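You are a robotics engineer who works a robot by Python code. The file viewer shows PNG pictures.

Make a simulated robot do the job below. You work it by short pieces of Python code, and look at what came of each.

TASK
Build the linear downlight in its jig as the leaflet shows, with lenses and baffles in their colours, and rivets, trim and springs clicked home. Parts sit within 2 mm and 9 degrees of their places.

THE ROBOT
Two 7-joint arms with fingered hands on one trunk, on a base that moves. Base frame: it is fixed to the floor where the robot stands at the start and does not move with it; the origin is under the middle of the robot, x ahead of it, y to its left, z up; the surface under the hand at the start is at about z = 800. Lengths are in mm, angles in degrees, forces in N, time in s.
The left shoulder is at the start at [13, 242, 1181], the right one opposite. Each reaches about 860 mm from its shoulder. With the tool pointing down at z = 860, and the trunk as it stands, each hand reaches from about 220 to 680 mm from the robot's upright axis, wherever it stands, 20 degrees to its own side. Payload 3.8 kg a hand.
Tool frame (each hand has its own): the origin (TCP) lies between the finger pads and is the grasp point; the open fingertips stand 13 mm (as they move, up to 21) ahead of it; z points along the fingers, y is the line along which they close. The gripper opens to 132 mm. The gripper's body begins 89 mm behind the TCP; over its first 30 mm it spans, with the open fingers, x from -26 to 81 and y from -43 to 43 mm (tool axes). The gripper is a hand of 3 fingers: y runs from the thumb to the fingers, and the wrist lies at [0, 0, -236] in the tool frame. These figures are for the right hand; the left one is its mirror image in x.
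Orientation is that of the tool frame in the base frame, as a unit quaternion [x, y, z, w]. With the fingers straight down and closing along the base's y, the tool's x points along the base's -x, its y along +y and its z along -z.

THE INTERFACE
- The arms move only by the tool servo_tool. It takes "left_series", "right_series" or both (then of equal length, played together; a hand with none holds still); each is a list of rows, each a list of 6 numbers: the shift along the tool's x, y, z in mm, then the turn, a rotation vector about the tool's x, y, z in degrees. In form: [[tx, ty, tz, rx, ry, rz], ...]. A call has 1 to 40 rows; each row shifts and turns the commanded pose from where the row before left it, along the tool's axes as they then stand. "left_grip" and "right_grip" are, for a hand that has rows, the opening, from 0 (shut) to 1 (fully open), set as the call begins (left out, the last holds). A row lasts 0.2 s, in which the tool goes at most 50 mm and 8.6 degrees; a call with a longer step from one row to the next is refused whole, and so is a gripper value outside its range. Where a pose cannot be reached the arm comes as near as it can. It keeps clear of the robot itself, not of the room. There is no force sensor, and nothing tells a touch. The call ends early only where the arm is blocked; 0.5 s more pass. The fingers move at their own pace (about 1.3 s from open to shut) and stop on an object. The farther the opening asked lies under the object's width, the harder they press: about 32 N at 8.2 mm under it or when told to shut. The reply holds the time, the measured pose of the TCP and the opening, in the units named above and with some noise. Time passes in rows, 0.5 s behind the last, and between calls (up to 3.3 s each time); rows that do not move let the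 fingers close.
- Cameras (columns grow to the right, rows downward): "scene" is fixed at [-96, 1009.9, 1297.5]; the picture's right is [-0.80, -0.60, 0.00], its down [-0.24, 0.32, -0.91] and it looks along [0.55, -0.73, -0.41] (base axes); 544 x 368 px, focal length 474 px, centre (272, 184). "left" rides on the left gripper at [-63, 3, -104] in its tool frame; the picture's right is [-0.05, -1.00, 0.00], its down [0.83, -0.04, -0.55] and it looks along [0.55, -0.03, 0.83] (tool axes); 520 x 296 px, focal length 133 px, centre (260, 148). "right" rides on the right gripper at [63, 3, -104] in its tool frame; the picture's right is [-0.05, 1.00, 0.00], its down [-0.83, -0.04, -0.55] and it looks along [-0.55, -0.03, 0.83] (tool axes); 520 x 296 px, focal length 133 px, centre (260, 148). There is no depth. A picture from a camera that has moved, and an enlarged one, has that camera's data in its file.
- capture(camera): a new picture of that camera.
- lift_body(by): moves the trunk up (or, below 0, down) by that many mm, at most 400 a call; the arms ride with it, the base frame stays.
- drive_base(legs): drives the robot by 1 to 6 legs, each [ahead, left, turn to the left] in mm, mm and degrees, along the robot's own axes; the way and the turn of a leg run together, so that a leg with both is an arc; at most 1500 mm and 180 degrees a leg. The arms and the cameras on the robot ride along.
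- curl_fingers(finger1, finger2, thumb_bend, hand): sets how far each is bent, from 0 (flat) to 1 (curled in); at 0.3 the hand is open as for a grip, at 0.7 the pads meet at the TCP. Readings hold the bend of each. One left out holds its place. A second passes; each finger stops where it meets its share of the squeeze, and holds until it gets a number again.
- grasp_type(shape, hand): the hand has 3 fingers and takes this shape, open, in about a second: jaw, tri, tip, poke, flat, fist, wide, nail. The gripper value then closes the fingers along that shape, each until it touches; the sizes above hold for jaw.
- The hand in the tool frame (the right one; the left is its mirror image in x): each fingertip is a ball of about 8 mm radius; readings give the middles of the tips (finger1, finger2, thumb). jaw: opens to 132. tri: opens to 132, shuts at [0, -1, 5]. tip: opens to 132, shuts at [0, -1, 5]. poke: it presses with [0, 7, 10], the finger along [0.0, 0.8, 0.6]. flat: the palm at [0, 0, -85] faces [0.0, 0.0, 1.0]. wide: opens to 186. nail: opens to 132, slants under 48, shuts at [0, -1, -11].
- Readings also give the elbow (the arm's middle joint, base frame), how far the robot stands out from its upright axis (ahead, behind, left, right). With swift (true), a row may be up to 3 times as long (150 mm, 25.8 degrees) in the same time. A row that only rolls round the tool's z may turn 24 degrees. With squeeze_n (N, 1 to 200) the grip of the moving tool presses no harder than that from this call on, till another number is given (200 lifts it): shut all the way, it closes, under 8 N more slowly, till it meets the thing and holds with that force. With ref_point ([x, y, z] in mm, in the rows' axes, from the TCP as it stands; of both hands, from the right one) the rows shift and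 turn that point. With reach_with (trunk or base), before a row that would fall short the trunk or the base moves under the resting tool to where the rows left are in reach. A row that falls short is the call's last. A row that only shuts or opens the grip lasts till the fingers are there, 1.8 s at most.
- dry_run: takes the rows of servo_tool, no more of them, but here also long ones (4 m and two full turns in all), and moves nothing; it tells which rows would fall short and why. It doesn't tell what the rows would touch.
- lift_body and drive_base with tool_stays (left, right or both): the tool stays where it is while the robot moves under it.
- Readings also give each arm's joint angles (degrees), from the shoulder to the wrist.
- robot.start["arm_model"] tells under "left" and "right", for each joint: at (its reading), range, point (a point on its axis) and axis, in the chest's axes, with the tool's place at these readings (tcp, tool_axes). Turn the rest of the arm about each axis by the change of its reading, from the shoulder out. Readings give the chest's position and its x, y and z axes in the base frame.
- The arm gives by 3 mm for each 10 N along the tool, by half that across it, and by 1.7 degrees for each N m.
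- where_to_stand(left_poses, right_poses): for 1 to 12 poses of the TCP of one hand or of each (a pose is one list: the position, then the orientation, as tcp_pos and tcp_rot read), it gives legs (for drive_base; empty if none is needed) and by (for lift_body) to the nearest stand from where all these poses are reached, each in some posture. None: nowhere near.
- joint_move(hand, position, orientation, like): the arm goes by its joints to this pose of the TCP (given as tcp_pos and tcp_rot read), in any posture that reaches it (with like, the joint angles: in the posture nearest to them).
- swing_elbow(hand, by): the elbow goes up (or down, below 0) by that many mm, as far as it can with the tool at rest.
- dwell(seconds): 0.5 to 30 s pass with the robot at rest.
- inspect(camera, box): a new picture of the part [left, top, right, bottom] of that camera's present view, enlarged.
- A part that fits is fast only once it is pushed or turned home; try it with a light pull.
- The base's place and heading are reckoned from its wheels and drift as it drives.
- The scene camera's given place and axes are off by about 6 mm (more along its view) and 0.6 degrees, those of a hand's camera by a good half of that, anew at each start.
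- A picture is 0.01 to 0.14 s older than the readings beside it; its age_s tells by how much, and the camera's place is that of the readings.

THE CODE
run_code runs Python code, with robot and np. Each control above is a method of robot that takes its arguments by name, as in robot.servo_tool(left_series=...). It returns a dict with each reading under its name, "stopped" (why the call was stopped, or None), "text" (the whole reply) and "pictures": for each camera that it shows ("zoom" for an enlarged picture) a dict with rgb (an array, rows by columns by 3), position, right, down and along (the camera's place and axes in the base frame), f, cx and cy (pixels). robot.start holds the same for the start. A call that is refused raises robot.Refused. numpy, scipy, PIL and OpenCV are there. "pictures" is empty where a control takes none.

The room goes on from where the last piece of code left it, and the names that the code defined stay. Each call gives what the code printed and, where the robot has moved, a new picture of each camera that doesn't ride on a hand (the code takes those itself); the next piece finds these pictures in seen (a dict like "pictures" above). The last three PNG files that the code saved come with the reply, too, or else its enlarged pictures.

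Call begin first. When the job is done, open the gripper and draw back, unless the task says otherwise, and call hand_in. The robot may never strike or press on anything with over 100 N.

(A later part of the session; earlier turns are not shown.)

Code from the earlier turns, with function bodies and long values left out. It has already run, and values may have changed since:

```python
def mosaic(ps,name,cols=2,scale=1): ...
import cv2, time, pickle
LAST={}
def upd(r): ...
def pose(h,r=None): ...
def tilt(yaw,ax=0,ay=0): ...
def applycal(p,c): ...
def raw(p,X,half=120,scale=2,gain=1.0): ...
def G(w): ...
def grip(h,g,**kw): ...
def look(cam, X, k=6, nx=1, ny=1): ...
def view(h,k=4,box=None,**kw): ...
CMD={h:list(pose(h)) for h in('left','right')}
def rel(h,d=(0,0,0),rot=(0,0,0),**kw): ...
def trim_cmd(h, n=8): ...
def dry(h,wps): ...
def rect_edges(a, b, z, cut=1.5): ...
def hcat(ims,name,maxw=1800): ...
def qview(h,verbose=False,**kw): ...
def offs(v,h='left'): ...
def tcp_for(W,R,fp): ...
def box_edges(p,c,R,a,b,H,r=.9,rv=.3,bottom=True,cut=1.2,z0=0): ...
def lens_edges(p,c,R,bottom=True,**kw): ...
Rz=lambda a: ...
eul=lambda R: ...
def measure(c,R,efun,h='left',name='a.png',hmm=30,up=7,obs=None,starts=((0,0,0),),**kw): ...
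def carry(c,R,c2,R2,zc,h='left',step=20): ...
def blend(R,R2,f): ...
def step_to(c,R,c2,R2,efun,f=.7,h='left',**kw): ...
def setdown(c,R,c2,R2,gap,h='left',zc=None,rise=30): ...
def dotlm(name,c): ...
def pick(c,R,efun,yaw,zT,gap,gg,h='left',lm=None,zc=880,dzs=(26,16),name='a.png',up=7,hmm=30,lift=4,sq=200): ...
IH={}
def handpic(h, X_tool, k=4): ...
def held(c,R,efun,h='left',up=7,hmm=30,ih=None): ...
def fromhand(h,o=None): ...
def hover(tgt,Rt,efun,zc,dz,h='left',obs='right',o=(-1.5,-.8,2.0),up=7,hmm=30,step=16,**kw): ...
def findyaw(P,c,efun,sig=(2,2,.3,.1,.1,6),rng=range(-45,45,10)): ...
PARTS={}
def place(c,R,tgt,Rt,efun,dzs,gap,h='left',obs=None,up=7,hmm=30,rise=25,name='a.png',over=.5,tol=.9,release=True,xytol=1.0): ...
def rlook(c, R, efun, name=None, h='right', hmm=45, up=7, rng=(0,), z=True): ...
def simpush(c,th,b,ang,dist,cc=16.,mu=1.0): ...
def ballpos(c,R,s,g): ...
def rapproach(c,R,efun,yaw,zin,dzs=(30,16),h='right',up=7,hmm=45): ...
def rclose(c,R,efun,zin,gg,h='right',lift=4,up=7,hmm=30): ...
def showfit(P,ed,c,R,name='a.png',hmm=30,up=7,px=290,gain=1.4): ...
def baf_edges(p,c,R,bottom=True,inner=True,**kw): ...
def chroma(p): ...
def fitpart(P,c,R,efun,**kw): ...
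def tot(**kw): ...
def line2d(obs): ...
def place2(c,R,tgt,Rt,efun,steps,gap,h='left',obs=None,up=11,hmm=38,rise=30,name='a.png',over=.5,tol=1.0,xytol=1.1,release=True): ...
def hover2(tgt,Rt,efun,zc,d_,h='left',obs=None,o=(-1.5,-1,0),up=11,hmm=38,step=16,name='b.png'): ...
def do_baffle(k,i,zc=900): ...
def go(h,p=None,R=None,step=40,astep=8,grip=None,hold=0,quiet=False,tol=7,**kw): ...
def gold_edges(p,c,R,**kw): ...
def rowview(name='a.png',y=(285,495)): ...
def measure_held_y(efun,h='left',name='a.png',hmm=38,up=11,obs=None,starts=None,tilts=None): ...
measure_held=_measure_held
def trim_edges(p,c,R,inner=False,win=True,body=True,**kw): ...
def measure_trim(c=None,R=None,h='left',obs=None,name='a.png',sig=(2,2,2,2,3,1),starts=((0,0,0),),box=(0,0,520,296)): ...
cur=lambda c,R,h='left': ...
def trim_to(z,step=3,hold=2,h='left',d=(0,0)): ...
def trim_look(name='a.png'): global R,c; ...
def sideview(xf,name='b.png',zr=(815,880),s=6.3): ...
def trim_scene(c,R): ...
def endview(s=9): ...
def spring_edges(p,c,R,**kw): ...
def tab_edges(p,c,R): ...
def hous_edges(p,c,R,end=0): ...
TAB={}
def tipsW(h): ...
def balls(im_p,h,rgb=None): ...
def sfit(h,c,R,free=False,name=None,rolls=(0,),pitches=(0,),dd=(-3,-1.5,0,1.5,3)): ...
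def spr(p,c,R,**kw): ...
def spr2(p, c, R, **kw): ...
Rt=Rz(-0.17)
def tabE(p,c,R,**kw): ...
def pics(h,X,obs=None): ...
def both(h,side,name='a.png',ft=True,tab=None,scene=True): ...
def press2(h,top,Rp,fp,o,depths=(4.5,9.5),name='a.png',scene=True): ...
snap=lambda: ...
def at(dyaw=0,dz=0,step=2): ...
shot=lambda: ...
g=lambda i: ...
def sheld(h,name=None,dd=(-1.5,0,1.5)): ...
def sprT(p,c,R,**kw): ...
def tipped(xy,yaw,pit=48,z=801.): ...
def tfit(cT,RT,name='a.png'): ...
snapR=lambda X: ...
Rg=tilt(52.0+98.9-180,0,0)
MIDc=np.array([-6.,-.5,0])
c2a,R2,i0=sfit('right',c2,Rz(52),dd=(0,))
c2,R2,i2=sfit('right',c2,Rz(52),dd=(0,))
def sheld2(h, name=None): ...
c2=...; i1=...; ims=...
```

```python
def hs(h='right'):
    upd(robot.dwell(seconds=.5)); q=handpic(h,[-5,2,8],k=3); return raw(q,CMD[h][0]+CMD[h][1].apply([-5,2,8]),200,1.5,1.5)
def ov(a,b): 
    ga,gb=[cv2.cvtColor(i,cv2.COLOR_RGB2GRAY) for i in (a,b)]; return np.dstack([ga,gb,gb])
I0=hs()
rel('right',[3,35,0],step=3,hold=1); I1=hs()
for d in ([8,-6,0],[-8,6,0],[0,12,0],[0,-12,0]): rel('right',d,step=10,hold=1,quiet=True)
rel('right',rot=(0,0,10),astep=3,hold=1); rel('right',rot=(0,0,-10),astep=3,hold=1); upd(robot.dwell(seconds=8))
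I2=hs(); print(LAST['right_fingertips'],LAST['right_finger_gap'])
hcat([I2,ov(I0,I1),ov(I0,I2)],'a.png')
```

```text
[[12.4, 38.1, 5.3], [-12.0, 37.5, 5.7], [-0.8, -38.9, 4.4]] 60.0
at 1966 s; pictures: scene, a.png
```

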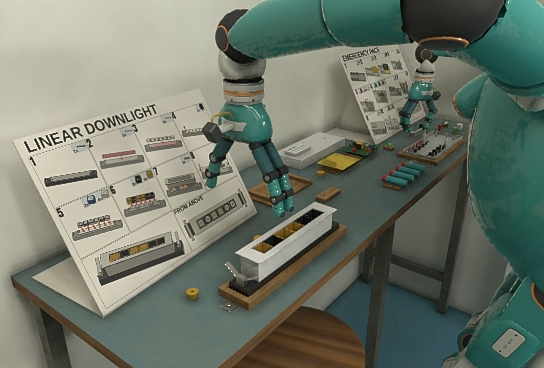

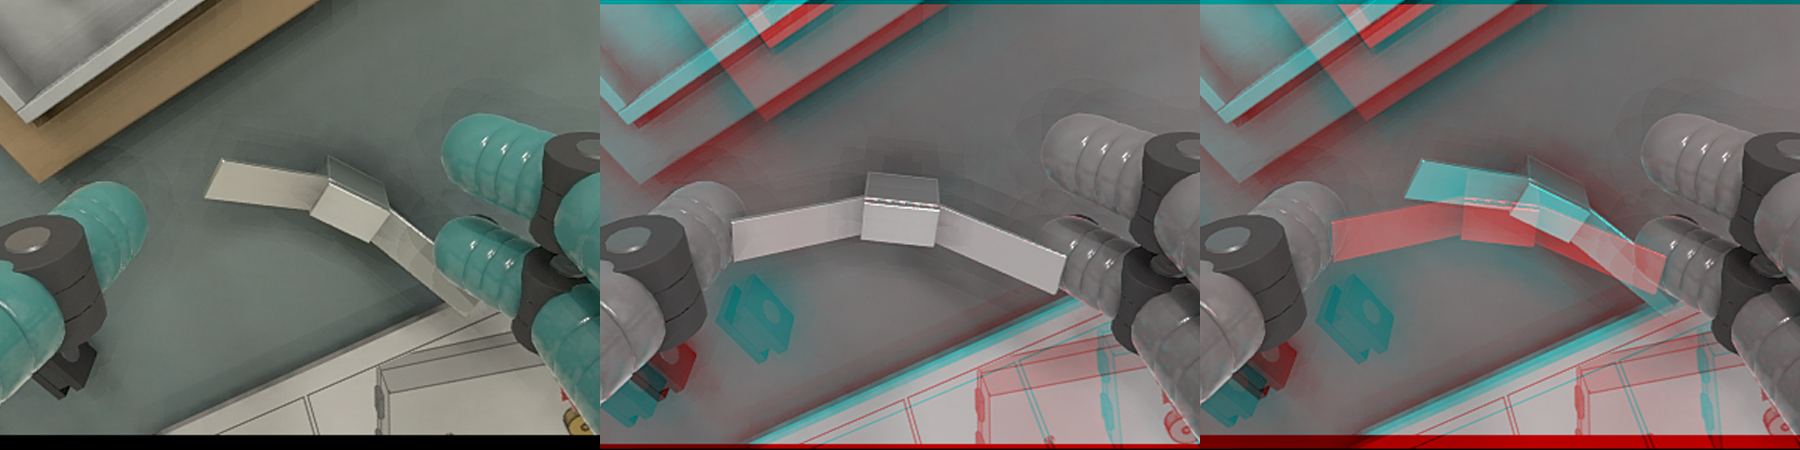

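```python
T,Rh=CMD['right']; q=handpic('right',[-5,12,14],k=3)
best=None
for yw in (22,30,38):
    for dx in (-4,0,4):
        for dy in (-4,0,4):
            uv0=None
            c0=np.r_[(T+Rh.apply([-10,22,0]))[:2]+[dx,dy],801.3]
            f_=fitpart([q],c0,Rz(yw),spr,sig=(3,3,.5,.02,.02,5),ds=.8)
            if best is None or sum(f_[3])>sum(best[3]): best=f_
c2,R2=best[0],best[1]; print(c2,eul(R2),best[3],[R2.inv().apply(t-c2).round(1).tolist() for t in tipsW('right')],T)
q2=dict(q); q2['rgb']=balls(q,'right'); showfit([q2],best[2],c2,R2,'a.png',hmm=62,up=16,px=450)
```

```text
[ 456.58 -467.19  803.56] [ 0.01  0.02 28.69] [192.61547152190028] [[9.8, 29.1, 23.2], [22.3, 8.1, 22.8], [-48.3, -23.1, 24.1]] [ 443.51 -476.3   832.09]
at 1966 s; pictures: a.png
```

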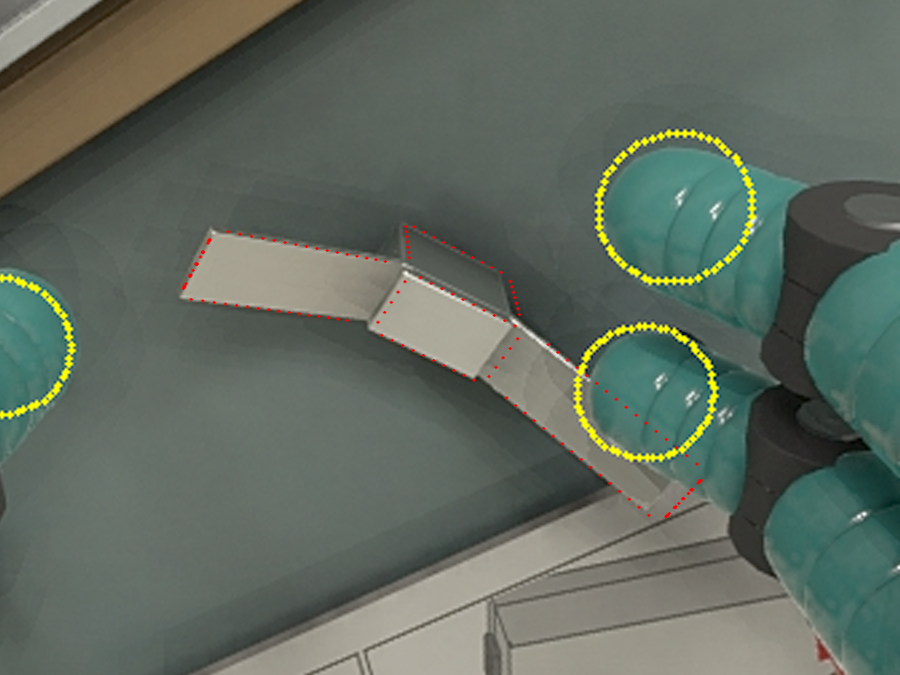

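```python
rel('right',R2.apply([0,3,0]),step=1.5,hold=1); rel('right',[0,0,50],step=4,hold=1)
c2=np.array([457.5,-467.2,801.3])
c2,R2,i1=sfit('right',c2,Rz(28.7),dd=(-2,0,2),name='a.png')
for yw in (eul(R2)[2],):
    print(dry('right',[(c2+[0,0,85],tilt(yw)),(c2+[0,0,17],tilt(yw)),(c2+[0,0,110],tilt(yw)),((420,-300,915),tilt(10)),((380,0,915),tilt(0)),((342,180,900),tilt(0)),((342,180,818),tilt(0))]))
print(LAST['right_joint angles'],LAST["right joints allow a turn about the tool's z of"])
```

```text
go: off by [2.73 1.47 1.91] [ 0.05 -0.25  0.03]
seen [ 456.88 -468.13  801.55] [-0.   0.  29.9] sc [255.] in hand [-10.25  12.05  80.54] balls in spring frame [[10.6, 32.8, 75.3], [22.7, 11.6, 74.9], [-48.6, -18.2, 76.1]] gap 60.0
every row is in reach
[59.1, 86.0, -60.8, 90.1, 92.7, -75.8, -42.8] [210.0, -130.0]
at 1971 s; pictures: scene, a.png
```

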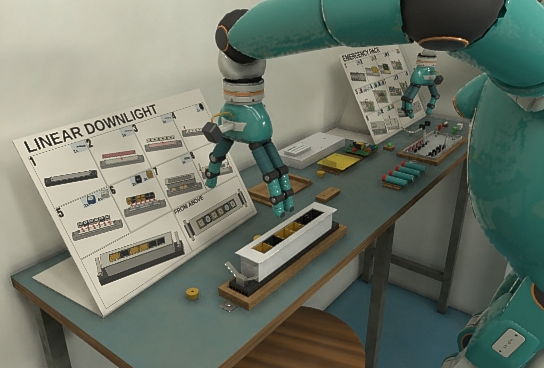

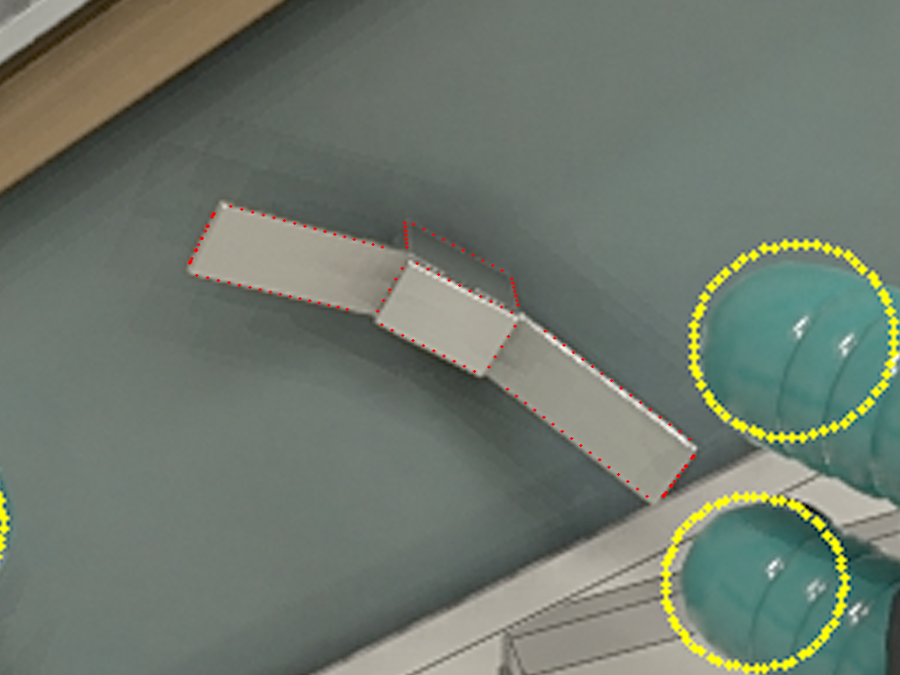

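```python
Rg=tilt(eul(R2)[2])
r=go('right',c2+[0,0,80],Rg,step=8,astep=6,grip=G(24),hold=8,squeeze_n=200); print(r['right_finger_gap'],r['right_fingertips'],r['right_elbow'],r['right_joint angles'])
ims=[]
for dz in (52,34):
    go('right',c2+[0,0,dz],tilt(eul(R2)[2]),step=5,hold=3)
    c2,R2,i1=sfit('right',c2,Rz(eul(R2)[2]),dd=(-2,0,2)); ims+=i1
hcat(ims,'a.png')
```

```text
24.4 [[12.4, 20.3, 5.1], [-11.7, 20.0, 4.9], [-0.2, -21.2, 3.4]] [171.0, -531.4, 1180.8] [60.8, 83.3, -60.6, 87.1, 92.0, -77.5, -101.8]
seen [ 457.11 -469.72  804.09] [-0.   0.  29.6] sc [240.] in hand [ 0.6  -1.5  49.46] balls in spring frame [[-12.0, 21.7, 44.4], [12.1, 21.6, 44.6], [0.9, -19.7, 46.1]] gap 24.4
seen [ 456.73 -469.42  803.54] [-0.   0.  29.2] sc [242.] in hand [ 0.17  0.45 34.55] balls in spring frame [[-12.4, 19.8, 29.4], [11.7, 19.6, 29.7], [0.5, -21.6, 31.1]] gap 24.4
at 1979 s; pictures: scene, a.png
```

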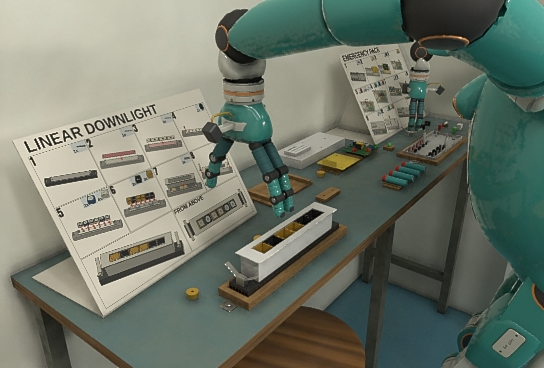

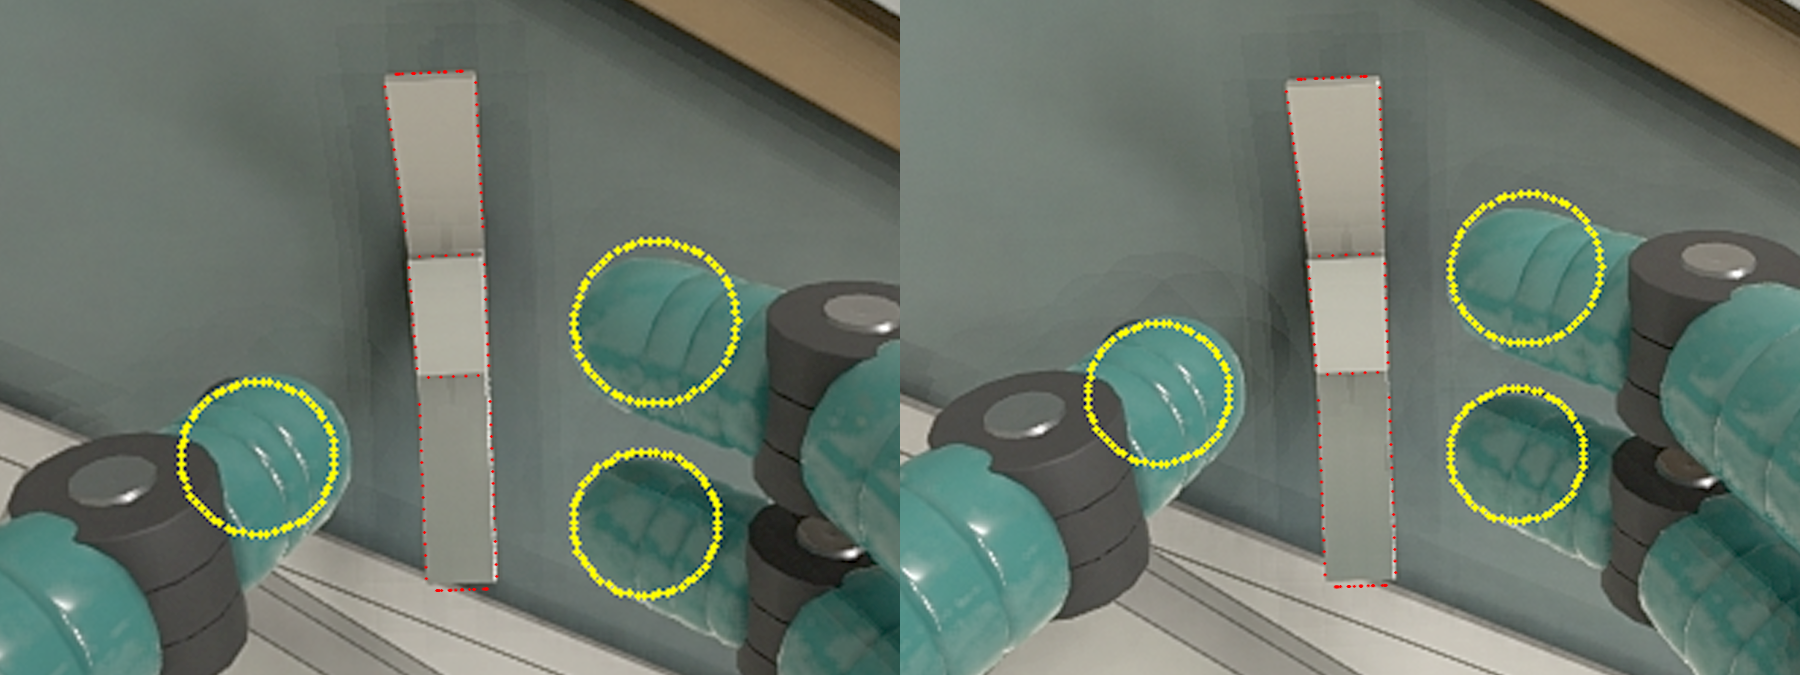

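```python
def zfit(h,c,R,z,name=None):
    upd(robot.dwell(seconds=.5)); T,Rh=CMD[h]; q=handpic(h,Rh.inv().apply(c+[0,0,16]-T),k=3)
    ray=c+[0,0,14]-np.array(q['position']); c=c+ray*(z-c[2])/ray[2]
    f=max((fitpart([q],c+R.apply(s),R,spr,sig=(3,3,.03,.02,.02,5),ds=.7) for s in ((0,0,0),(1,0,0),(-1,0,0),(0,1.2,0),(0,-1.2,0))),key=lambda f:sum(f[3]))
    c,R=f[0],f[1]; IH[h]=(Rh.inv().apply(c-T),Rh.inv()*R)
    print('seen',c.round(2),eul(R).round(1),'sc',np.round(f[3]),'in hand',IH[h][0].round(2),'balls',[R.inv().apply(t-c).round(1).tolist() for t in tipsW(h)],'reading-cmd',(pose(h)[0]-T).round(1))
    q2=dict(q); q2['rgb']=balls(q,h); return c,R,showfit([q2],f[2],c,R,name,hmm=56,up=16,gain=1.6,px=450)
c2,R2,i0=zfit('right',c2,R2,801.4)
Rg=tilt(eul(R2)[2],-1.5,0)
go('right',tcp_for(c2+[0,0,17.4],Rg,[0,-.8,0]),Rg,step=3,hold=3)
grip('right',G(19)); rel('right',hold=3)
c2,R2,i1=zfit('right',c2,R2,801.4); hcat(i0+i1,'a.png')
```

```text
seen [ 457.21 -469.11  801.56] [-0.  -0.  29.1] sc [232.] in hand [-0.39  0.49 36.53] balls [[-12.9, 19.7, 31.4], [11.2, 19.6, 31.6], [-0.0, -21.7, 33.1]] reading-cmd [0.7 1.7 0. ]
seen [ 457.15 -469.68  801.34] [-0.   0.  30.3] sc [240.] in hand [ 0.33 -1.73 17.6 ] balls [[-11.9, 18.1, 13.8], [13.0, 18.2, 13.3], [-0.1, -16.6, 12.7]] reading-cmd [0.8 2.6 0.4]
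at 1984 s; pictures: scene, a.png
```

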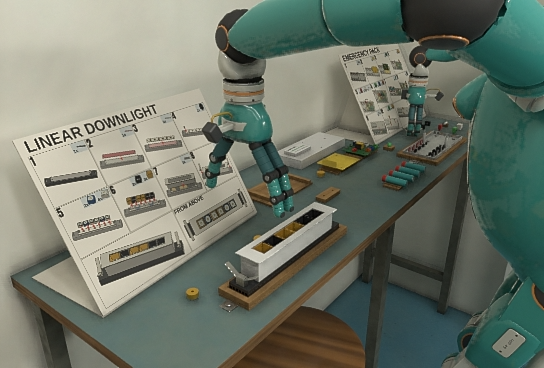

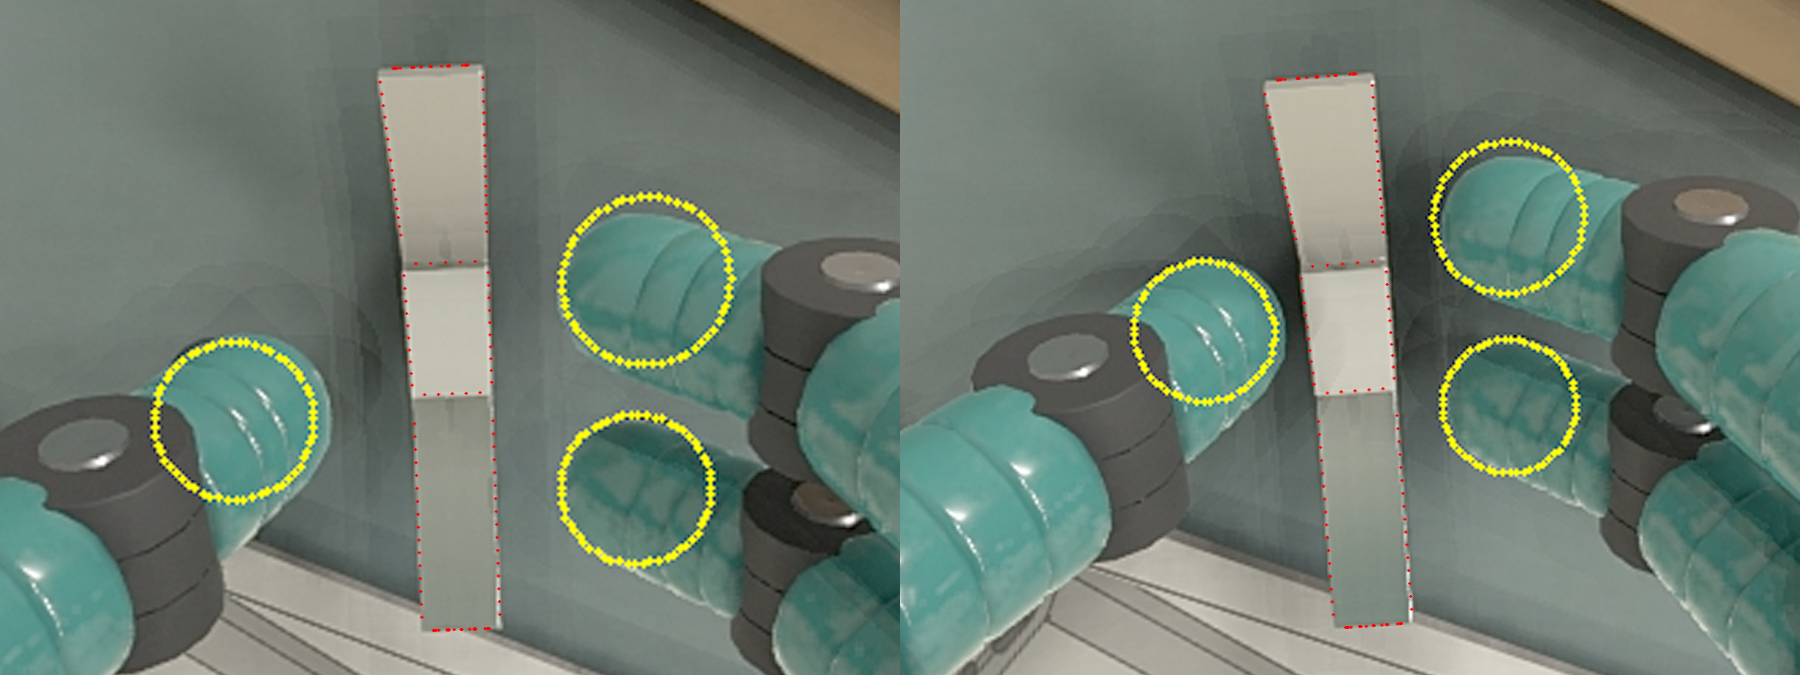

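```python
rel('right',R2.apply([-.3,-1.4,-.4]),rot=(0,0,.6),step=1,hold=3)
c2,R2,i0=zfit('right',c2,R2,801.4)
for w in (15,11.5,5.5):
    grip('right',G(w),squeeze_n=7); r=rel('right',hold=3); print(w,r['right_finger_gap'],r['right_fingertips'])
c2,R2,i1=sheld2('right')
rel('right',[0,0,6],step=1.5,hold=3); print(LAST['right_finger_gap'],LAST['right_fingertips'])
c2,R2,i2=sheld2('right'); hcat(i1+i2,'a.png')
```

```text
seen [ 456.58 -469.71  801.25] [-0.   0.1 30.4] sc [244.] in hand [ 0.56 -0.06 17.34] balls [[-11.9, 16.4, 13.4], [13.0, 16.7, 13.0], [0.2, -18.3, 12.4]] reading-cmd [2.2 1.8 0.8]
15 14.5 [[12.7, 14.5, 5.3], [-11.8, 15.0, 5.9], [-0.6, -15.9, 4.2]]
11.5 11.7 [[11.9, 14.0, 5.3], [-10.9, 14.7, 5.2], [-0.7, -14.9, 4.3]]
5.5 8.8 [[11.8, 10.4, 4.8], [-11.8, 11.4, 4.5], [0.2, -11.3, 3.1]]
held [ 454.95 -471.08  804.13] [-2.4  2.1 28.9] sc [247.] in hand [ 2.66 -0.37 14.45] balls [[13.9, 11.2, 11.3], [2.2, -11.7, 10.7]]
8.8 [[11.8, 10.4, 4.8], [-11.8, 11.4, 4.5], [0.2, -11.3, 3.1]]
held [ 455.2  -470.94  809.83] [-2.4  1.9 28.9] sc [244.] in hand [ 2.38 -0.38 14.75] balls [[13.7, 11.2, 11.5], [2.0, -11.7, 10.9]]
at 1993 s; pictures: scene, a.png
```

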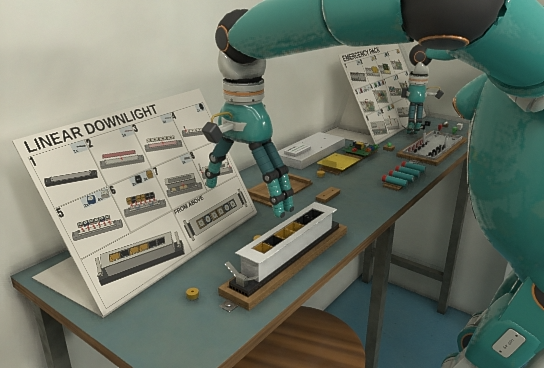

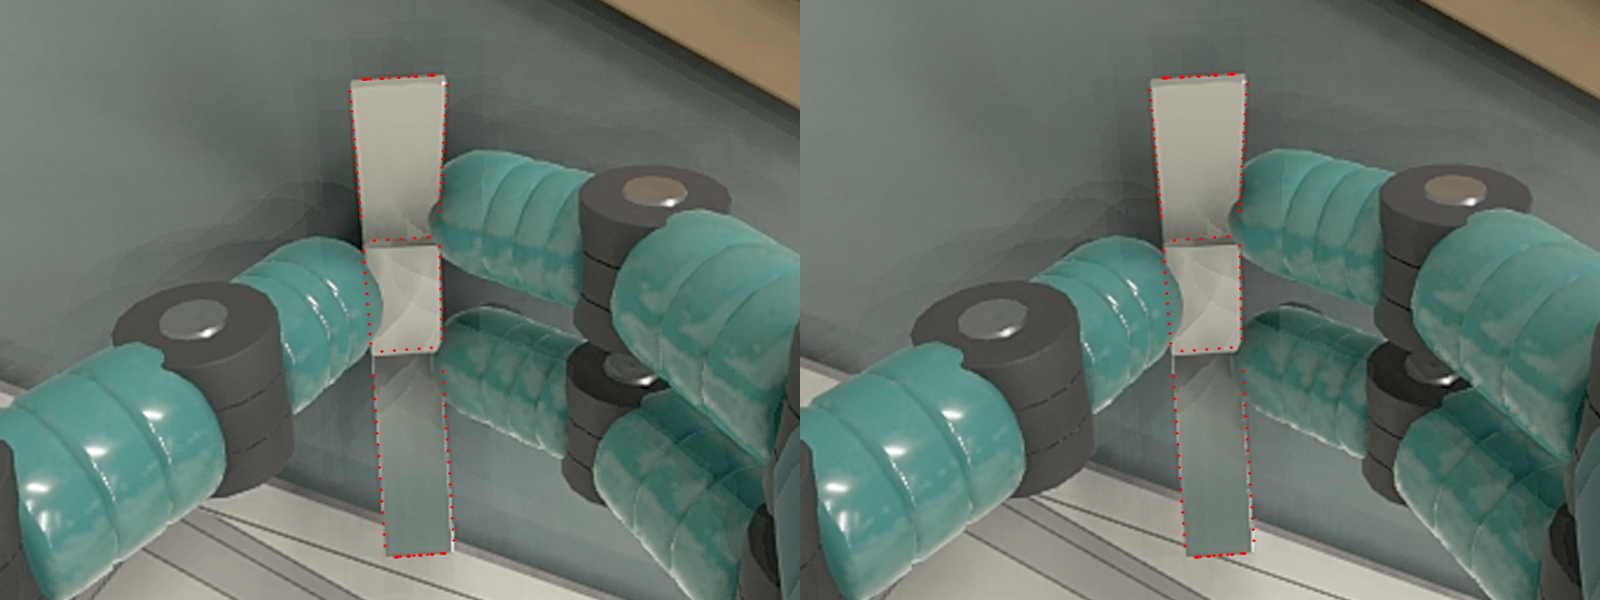

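```python
rel('right',[0,0,6],step=2,hold=1); I0=hs()
for d in ([-8,6,0],[8,-6,0],[0,12,0],[0,-12,0]): rel('right',d,step=10,hold=1,quiet=True)
rel('right',rot=(0,0,-10),astep=3,hold=1,quiet=True); rel('right',rot=(0,0,10),astep=3,hold=1,quiet=True); upd(robot.dwell(seconds=8))
I2=hs(); print(LAST['right_fingertips'],LAST['right_finger_gap'])
hcat([I2,ov(I0,I2)],'a.png')
```

```text
[[12.5, 11.1, 4.4], [-12.1, 11.0, 4.8], [-0.2, -11.7, 2.2]] 9.1
at 2008 s; pictures: scene, a.png
```

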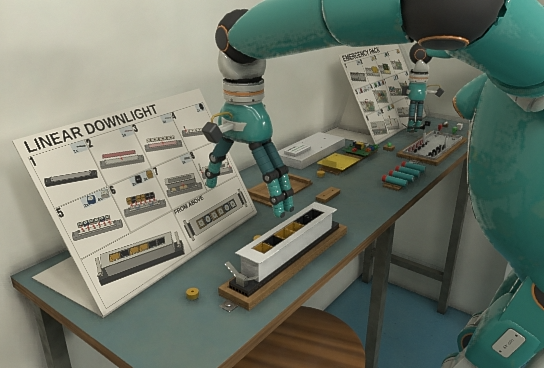

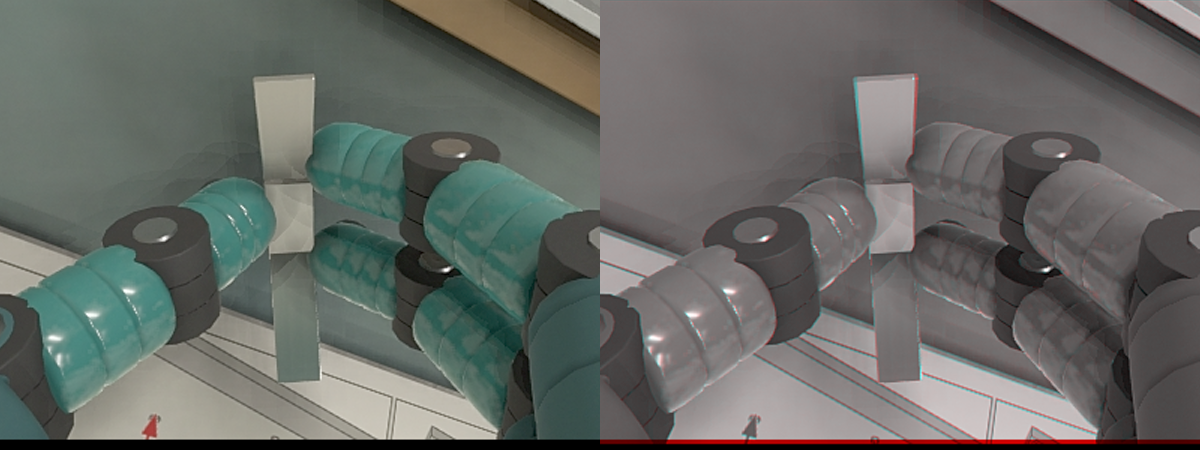

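```python
go('right',np.r_[CMD['right'][0][:2],895],step=6,quiet=True)
for p_,yw in (((440,-400,895),20),((420,-250,895),10),((390,-50,895),0),((345,165,895),0)):
    r=go('right',p_,tilt(yw,-1.5,0),step=14,astep=2,quiet=True); print(r['right_finger_gap'],r['right_elbow'],r['right_joint angles'])
    assert r['right_finger_gap']>7.3
go('right',(345,165,840),step=6,hold=2,quiet=True)
I3=hs(); hcat([I3,ov(I2,I3)],'b.png')
IH['right']=(np.array([.9,-.3,16.8]),tilt(30.4,-1.5,0).inv()*Rz(30.2))
c2,R2,v,ims=measure_held(spr,h='right',hmm=45,up=14,name='a.png')
```

```text
9.2 [175.6, -527.3, 1187.0] [63.0, 83.2, -60.3, 99.2, 91.5, -79.2, -79.7]
9.2 [237.6, -486.9, 1161.1] [69.8, 69.9, -62.8, 112.4, 85.1, -84.2, -42.8]
9.2 [329.0, -349.8, 1123.3] [79.2, 39.8, -67.6, 109.1, 78.9, -90.9, -6.3]
9.2 [333.4, -136.1, 1125.0] [90.3, 4.0, -70.7, 80.9, 76.7, -91.1, 2.9]
part [346.01 166.44 819.19] [-1.4  0.9 -0.6] sc [ 86. 125.] in hand [ 0.26 -0.5  17.46] [-1.1  2.8  0.6] off [ 1.2  1.5 -3.3] 0
at 2026 s; pictures: scene, b.png, a.png
```

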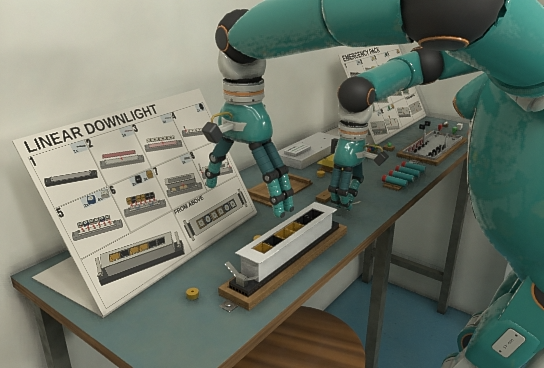

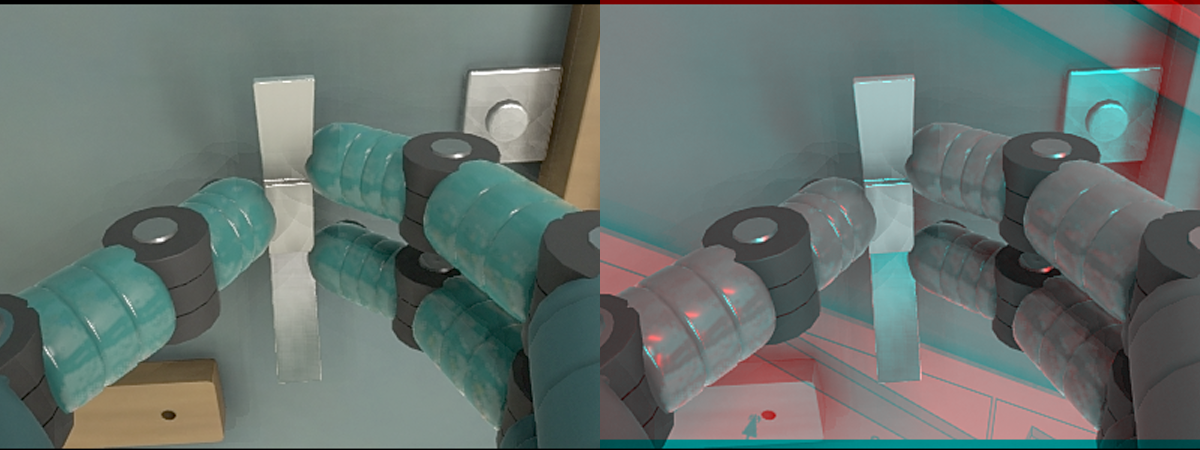

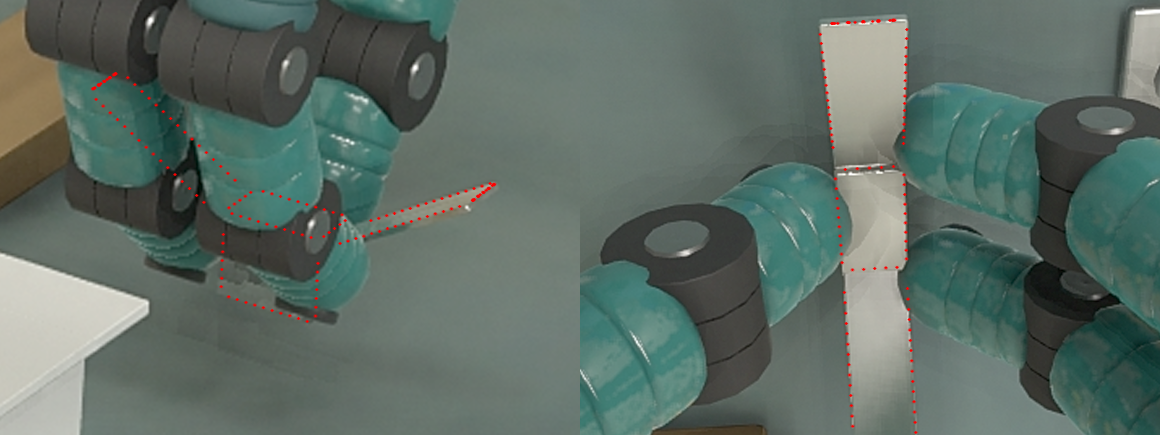

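```python
rel('right',[0,0,-13],step=3,hold=2,quiet=True); v=qview('right'); print(offs(v,'right'),v['tcpm'][0])
zb=v['tcpm'][0][2]-17.9; print('base z',zb)
rel('right',[0,0,800.4-zb],step=1,hold=3,quiet=True); v=qview('right'); print(offs(v,'right'),v['tcpm'][0])
X=np.array([346,166,812.]); ia=raw(look('scene',X),X,130,2,1.6)
grip('right',G(14),squeeze_n=200); rel('right',hold=1,quiet=True); grip('right',G(26)); rel('right',hold=3,quiet=True); rel('right',[0,0,50],step=4,hold=2,quiet=True)
c2,R2,v,ims=measure(np.array([346,166.4,800.9]),Rz(-.5),spr,h='right',hmm=45,up=14,name=None,sig=(2,2,.3,.1,.1,4),starts=((0,0,0),(1.5,0,0),(-1.5,0,0),(0,1.5,0),(0,-1.5,0)),ds=.7)
hcat([ia]+ims,'a.png')
```

```text
[ 1.    0.34 -2.59 -0.2  -0.1   0.12] [346.   165.34 824.41]
base z 806.5099488461162
[ 0.59  1.15 -2.83 -0.08 -0.15  0.1 ] [345.59 166.15 818.06]
part [345.87 166.06 801.06] [-0.15  0.14 -0.58] sc [286. 239.] in hand [ 0.85 -2.22 64.71] [ -0.18   1.72 -89.36] off [ 1.66  1.5  -5.07  0.07 -0.05  0.06] 1
at 2038 s; pictures: scene, a.png
```

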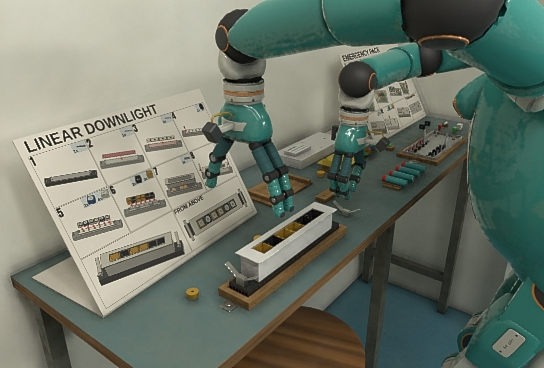

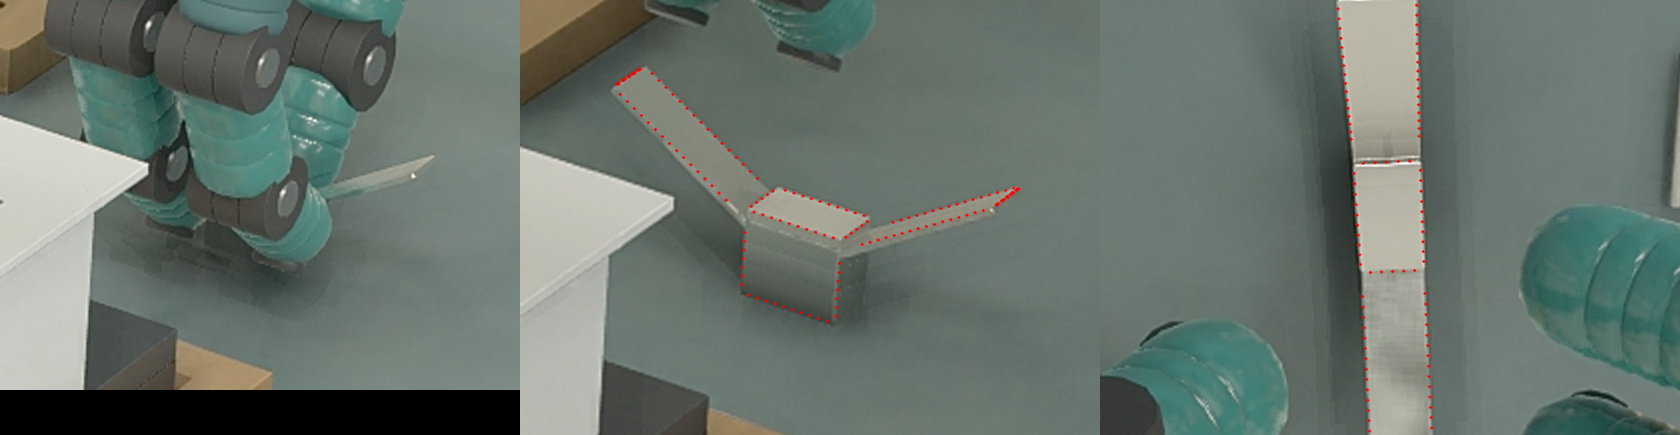

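```python
PARTS['s2']=(c2.copy(),R2)
rel('right',[0,0,50],step=10,quiet=True)
go('right',(345,60,920),tilt(45),step=20,astep=6,grip=1.0,quiet=True)
go('right',(345,10,905),tilt(90),step=15,astep=6,hold=2,quiet=True)
trim_cmd('right',6); print(LAST['right_joint angles'],LAST['chest position'])
MIDL=np.array([-6.,0,0]); Rg=tilt(98.3-.6,-1.2,0)
print(dry('left',[((350,400,960),tilt(90)),((346,160,930),Rg),((346,160,830),Rg),((346,160,880),Rg),((340,246,880),Rg),((340,246,850),Rg)]))
```

```text
trim right [ 1.68  1.87 -3.93 -0.16 -0.32 -0.32] sd [1.2  0.27 0.46 0.   0.   0.  ]
[86.7, 30.7, -73.3, 110.2, 81.2, -90.1, -83.3] [-10.6, -0.3, 1177.3]
every row is in reach
at 2047 s; pictures: scene
```

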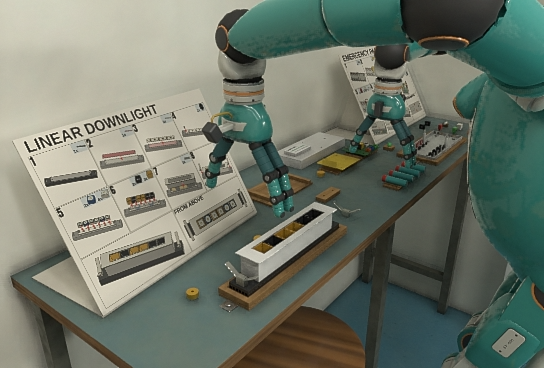

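```python
print(pose('left')[0]-CMD['left'][0]); trim_cmd('left',6)
go('left',(345,400,960),tilt(90),step=20,grip=G(78),quiet=True)
go('left',(342,200,925),Rg,step=20,astep=3,hold=3,quiet=True)
vl=view('left',3,[0,0,520,197],verbose=False,sig=(1.2,.12)); vr=view('right',3,[0,0,520,296],verbose=False)
X=TAB[-1]+[0,0,6]; P=[applycal(look('right',X,k=6),vr['dc']),applycal(look('left',X,k=5),vl['dc'])]
print(vl['nlm'],vr['nlm'],offs(vl,'left'),offs(vr,'right'))
def tabE2(p,c,R,**kw):
    o_=R.inv().apply(np.array(p['position'])-c)
    if abs(o_[1])>40: return tabE(p,c,R)
    return rect_edges(5,1.5,11.0,cut=.3)
for PP in (P[:1],P):
    f=max((fitpart(PP,TAB[-1]+np.array(s,float),Rt,tabE2,sig=(2,2,.2,.02,.02,.05),ds=.4) for s in [(0,0,0),(0,1.2,0),(0,-1.2,0),(1,0,0),(-1,0,0),(0,2.4,0)]),key=lambda f:sum(f[3])); print(f[0].round(2),np.round(f[3]))
showfit(P,f[2],f[0],f[1],'a.png',hmm=22,up=6,px=420,gain=2.2)
```

```text
[-0.1 -1.9 -1.4]
trim left [-0.35 -1.73 -0.97 -0.05 -0.22 -0.24] sd [0.93 0.66 0.76 0.04 0.04 0.  ]
1 5 [ 2.14 -0.73 -0.85 -0.11  0.01  0.1 ] [-0.61  0.26  0.02 -0.08  0.15 -0.02]
[339.7  252.6  826.39] [58.]
[339.7  252.61 826.38] [58. 40.]
at 2055 s; pictures: scene, a.png
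```

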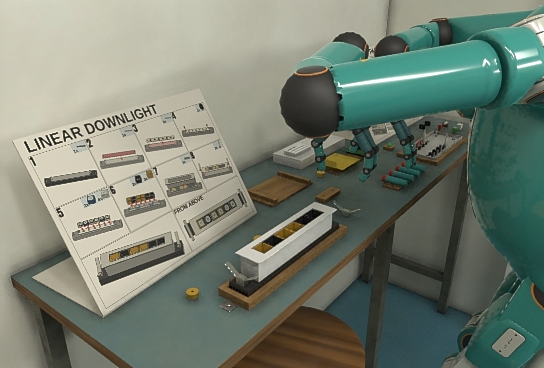

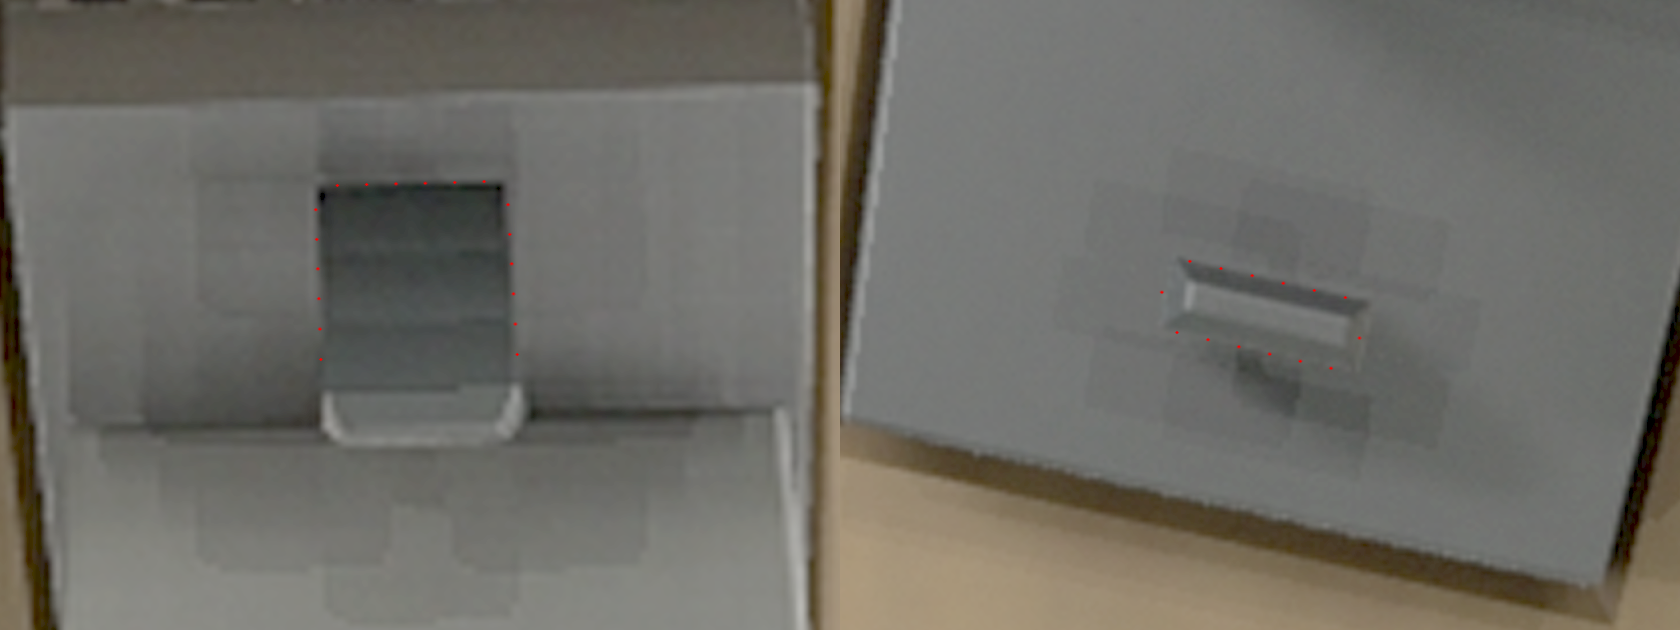

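```python
TAB[-1]=np.array([339.75,252.55,826.5])
c2,R2=PARTS['s2']; c2=c2-[1.5,-.7,-.8]
Rg=tilt(98.3-.6,-1.2,0); MIDL=np.array([-6.,-.9,0]); ims=[]
for dz in (75,46):
    go('left',tcp_for(c2+[0,0,dz],Rg,MIDL),Rg,step=8,hold=3)
    c2,R2,i1=sfit('left',c2,Rz(eul(R2)[2]),dd=(-2,0,2)); ims+=i1
hcat(ims,'a.png'); print(LAST['left_joint angles'])
```

```text
seen [344.63 166.41 801.58] [-0.   0.  -0.5] sc [226.] in hand [-5.62 -2.68 75.27] balls in spring frame [[-47.8, -0.3, 71.7], [-44.7, -24.5, 71.0], [47.2, 0.3, 70.2]] gap 77.6
seen [344.89 165.7  800.49] [-0.   0.  -0.5] sc [248.] in hand [-5.26 -2.05 47.07] balls in spring frame [[-47.8, 0.1, 43.6], [-44.7, -24.1, 42.9], [47.2, 0.6, 42.0]] gap 77.6
[60.9, 55.4, -60.6, 123.6, -107.9, 91.9, 85.3]
at 2060 s; pictures: scene, a.png
```

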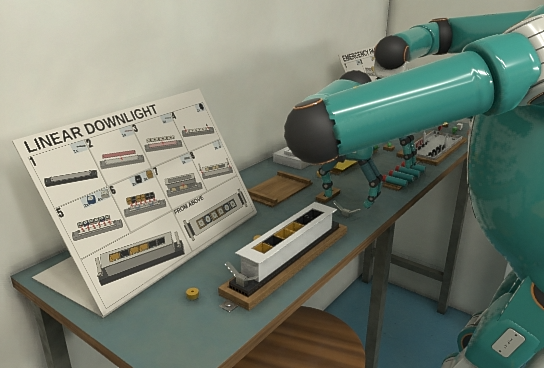

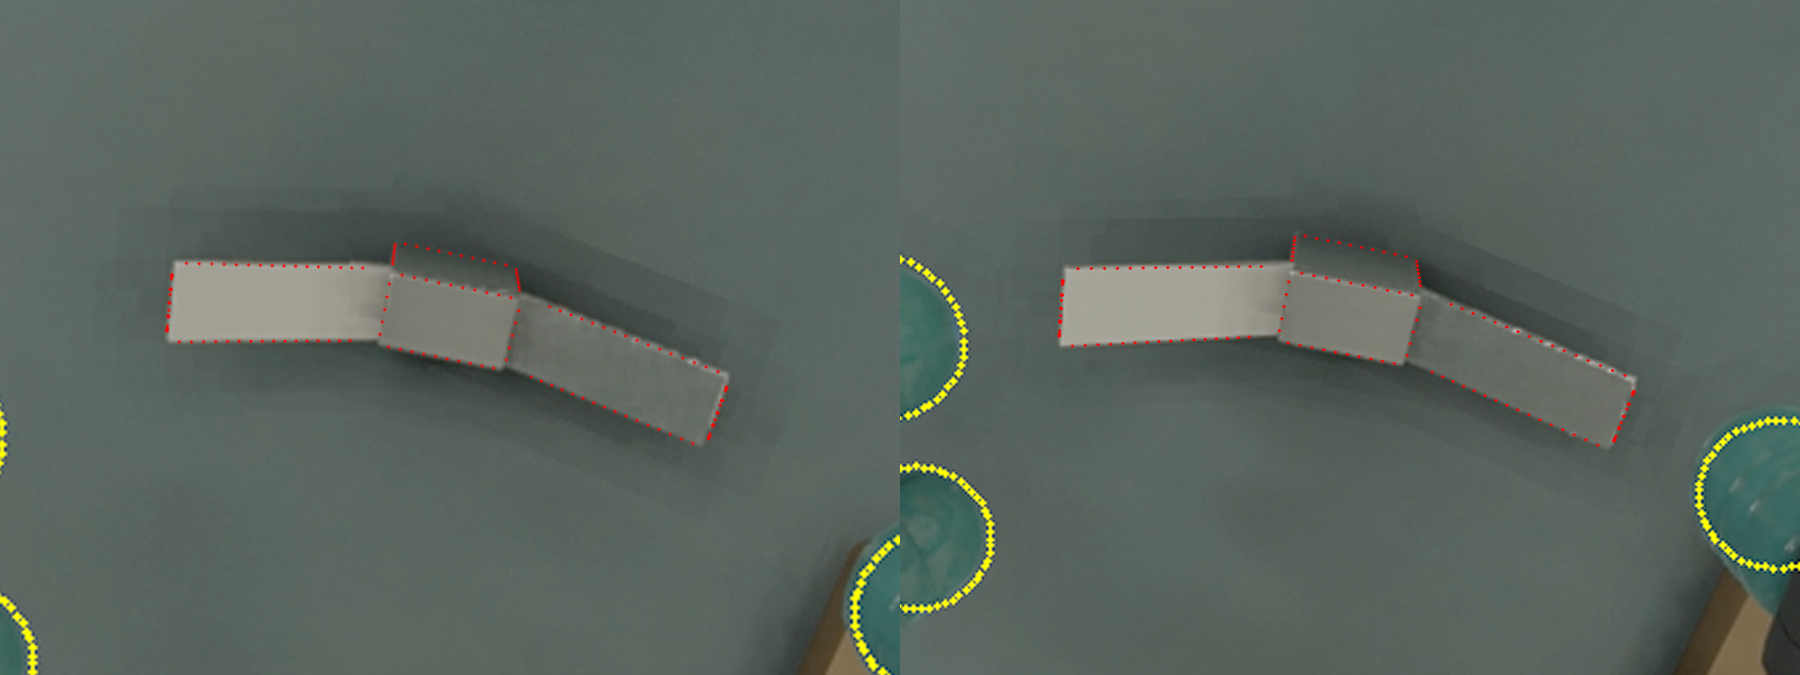

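```python
c2=np.array([344.8,165.9,800.9]); Rg=tilt(98.6,-.7,0); MIDL=np.array([-6.,-1.2,0])
go('left',tcp_for(c2+[0,0,29.2],Rg,MIDL),Rg,step=3,hold=3)
for w in (74,70): grip('left',G(w),squeeze_n=5); rel('left',hold=3)
c2,R2,i1=sfit('left',c2,Rz(-.5),dd=(-2,0,2))
Xs2=PARTS['s2'][0]+[0,0,20]
def side(): return [raw(look('scene',Xs2),Xs2,150,1.6,1.5),raw(look('right',Xs2,k=5),Xs2,220,1.1,1.5)]
hcat(i1+side(),'a.png')
```

```text
seen [344.82 165.37 801.  ] [-0.   0.  -0.9] sc [215.] in hand [-5.47 -1.5  29.1 ] balls in spring frame [[-44.4, -1.4, 24.7], [-39.4, -24.4, 24.4], [42.7, 0.5, 24.8]] gap 69.3
at 2066 s; pictures: scene, a.png
```

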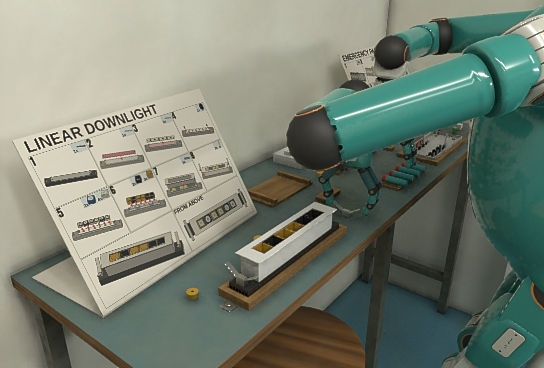

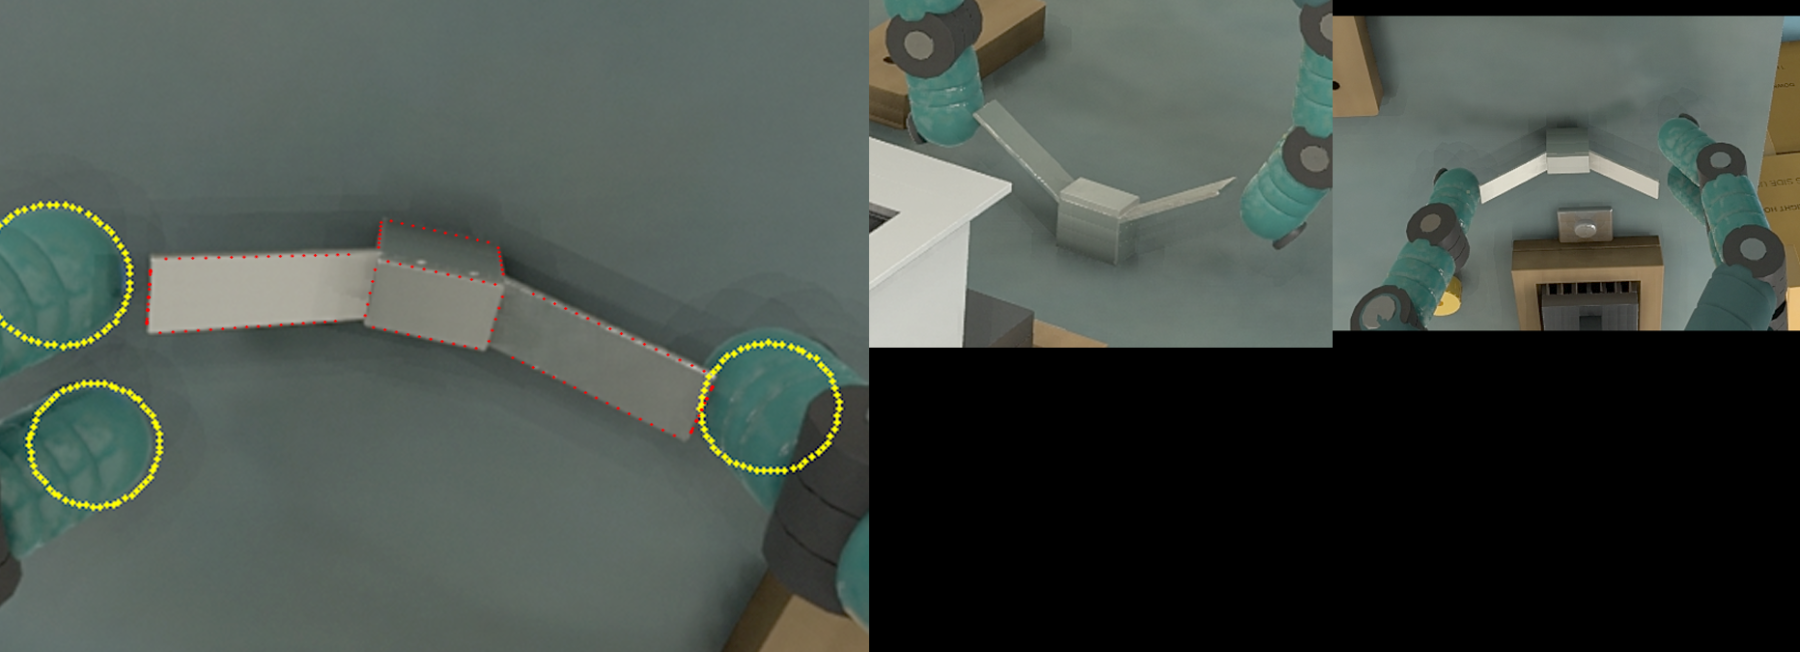

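```python
rel('left',[1.5,.2,.5],rot=(0,0,-.4),step=1,hold=3)
c2,R2,i1=sfit('left',c2,Rz(-.7),dd=(-2,0,2)); hcat(i1+side(),'a.png')
```

```text
seen [344.23 165.17 800.44] [-0.  -0.  -0.8] sc [254.] in hand [-5.38  0.66 30.19] balls in spring frame [[-42.3, -0.5, 25.8], [-37.5, -23.7, 25.5], [44.8, 0.5, 25.8]] gap 69.3
at 2067 s; pictures: scene, a.png
```

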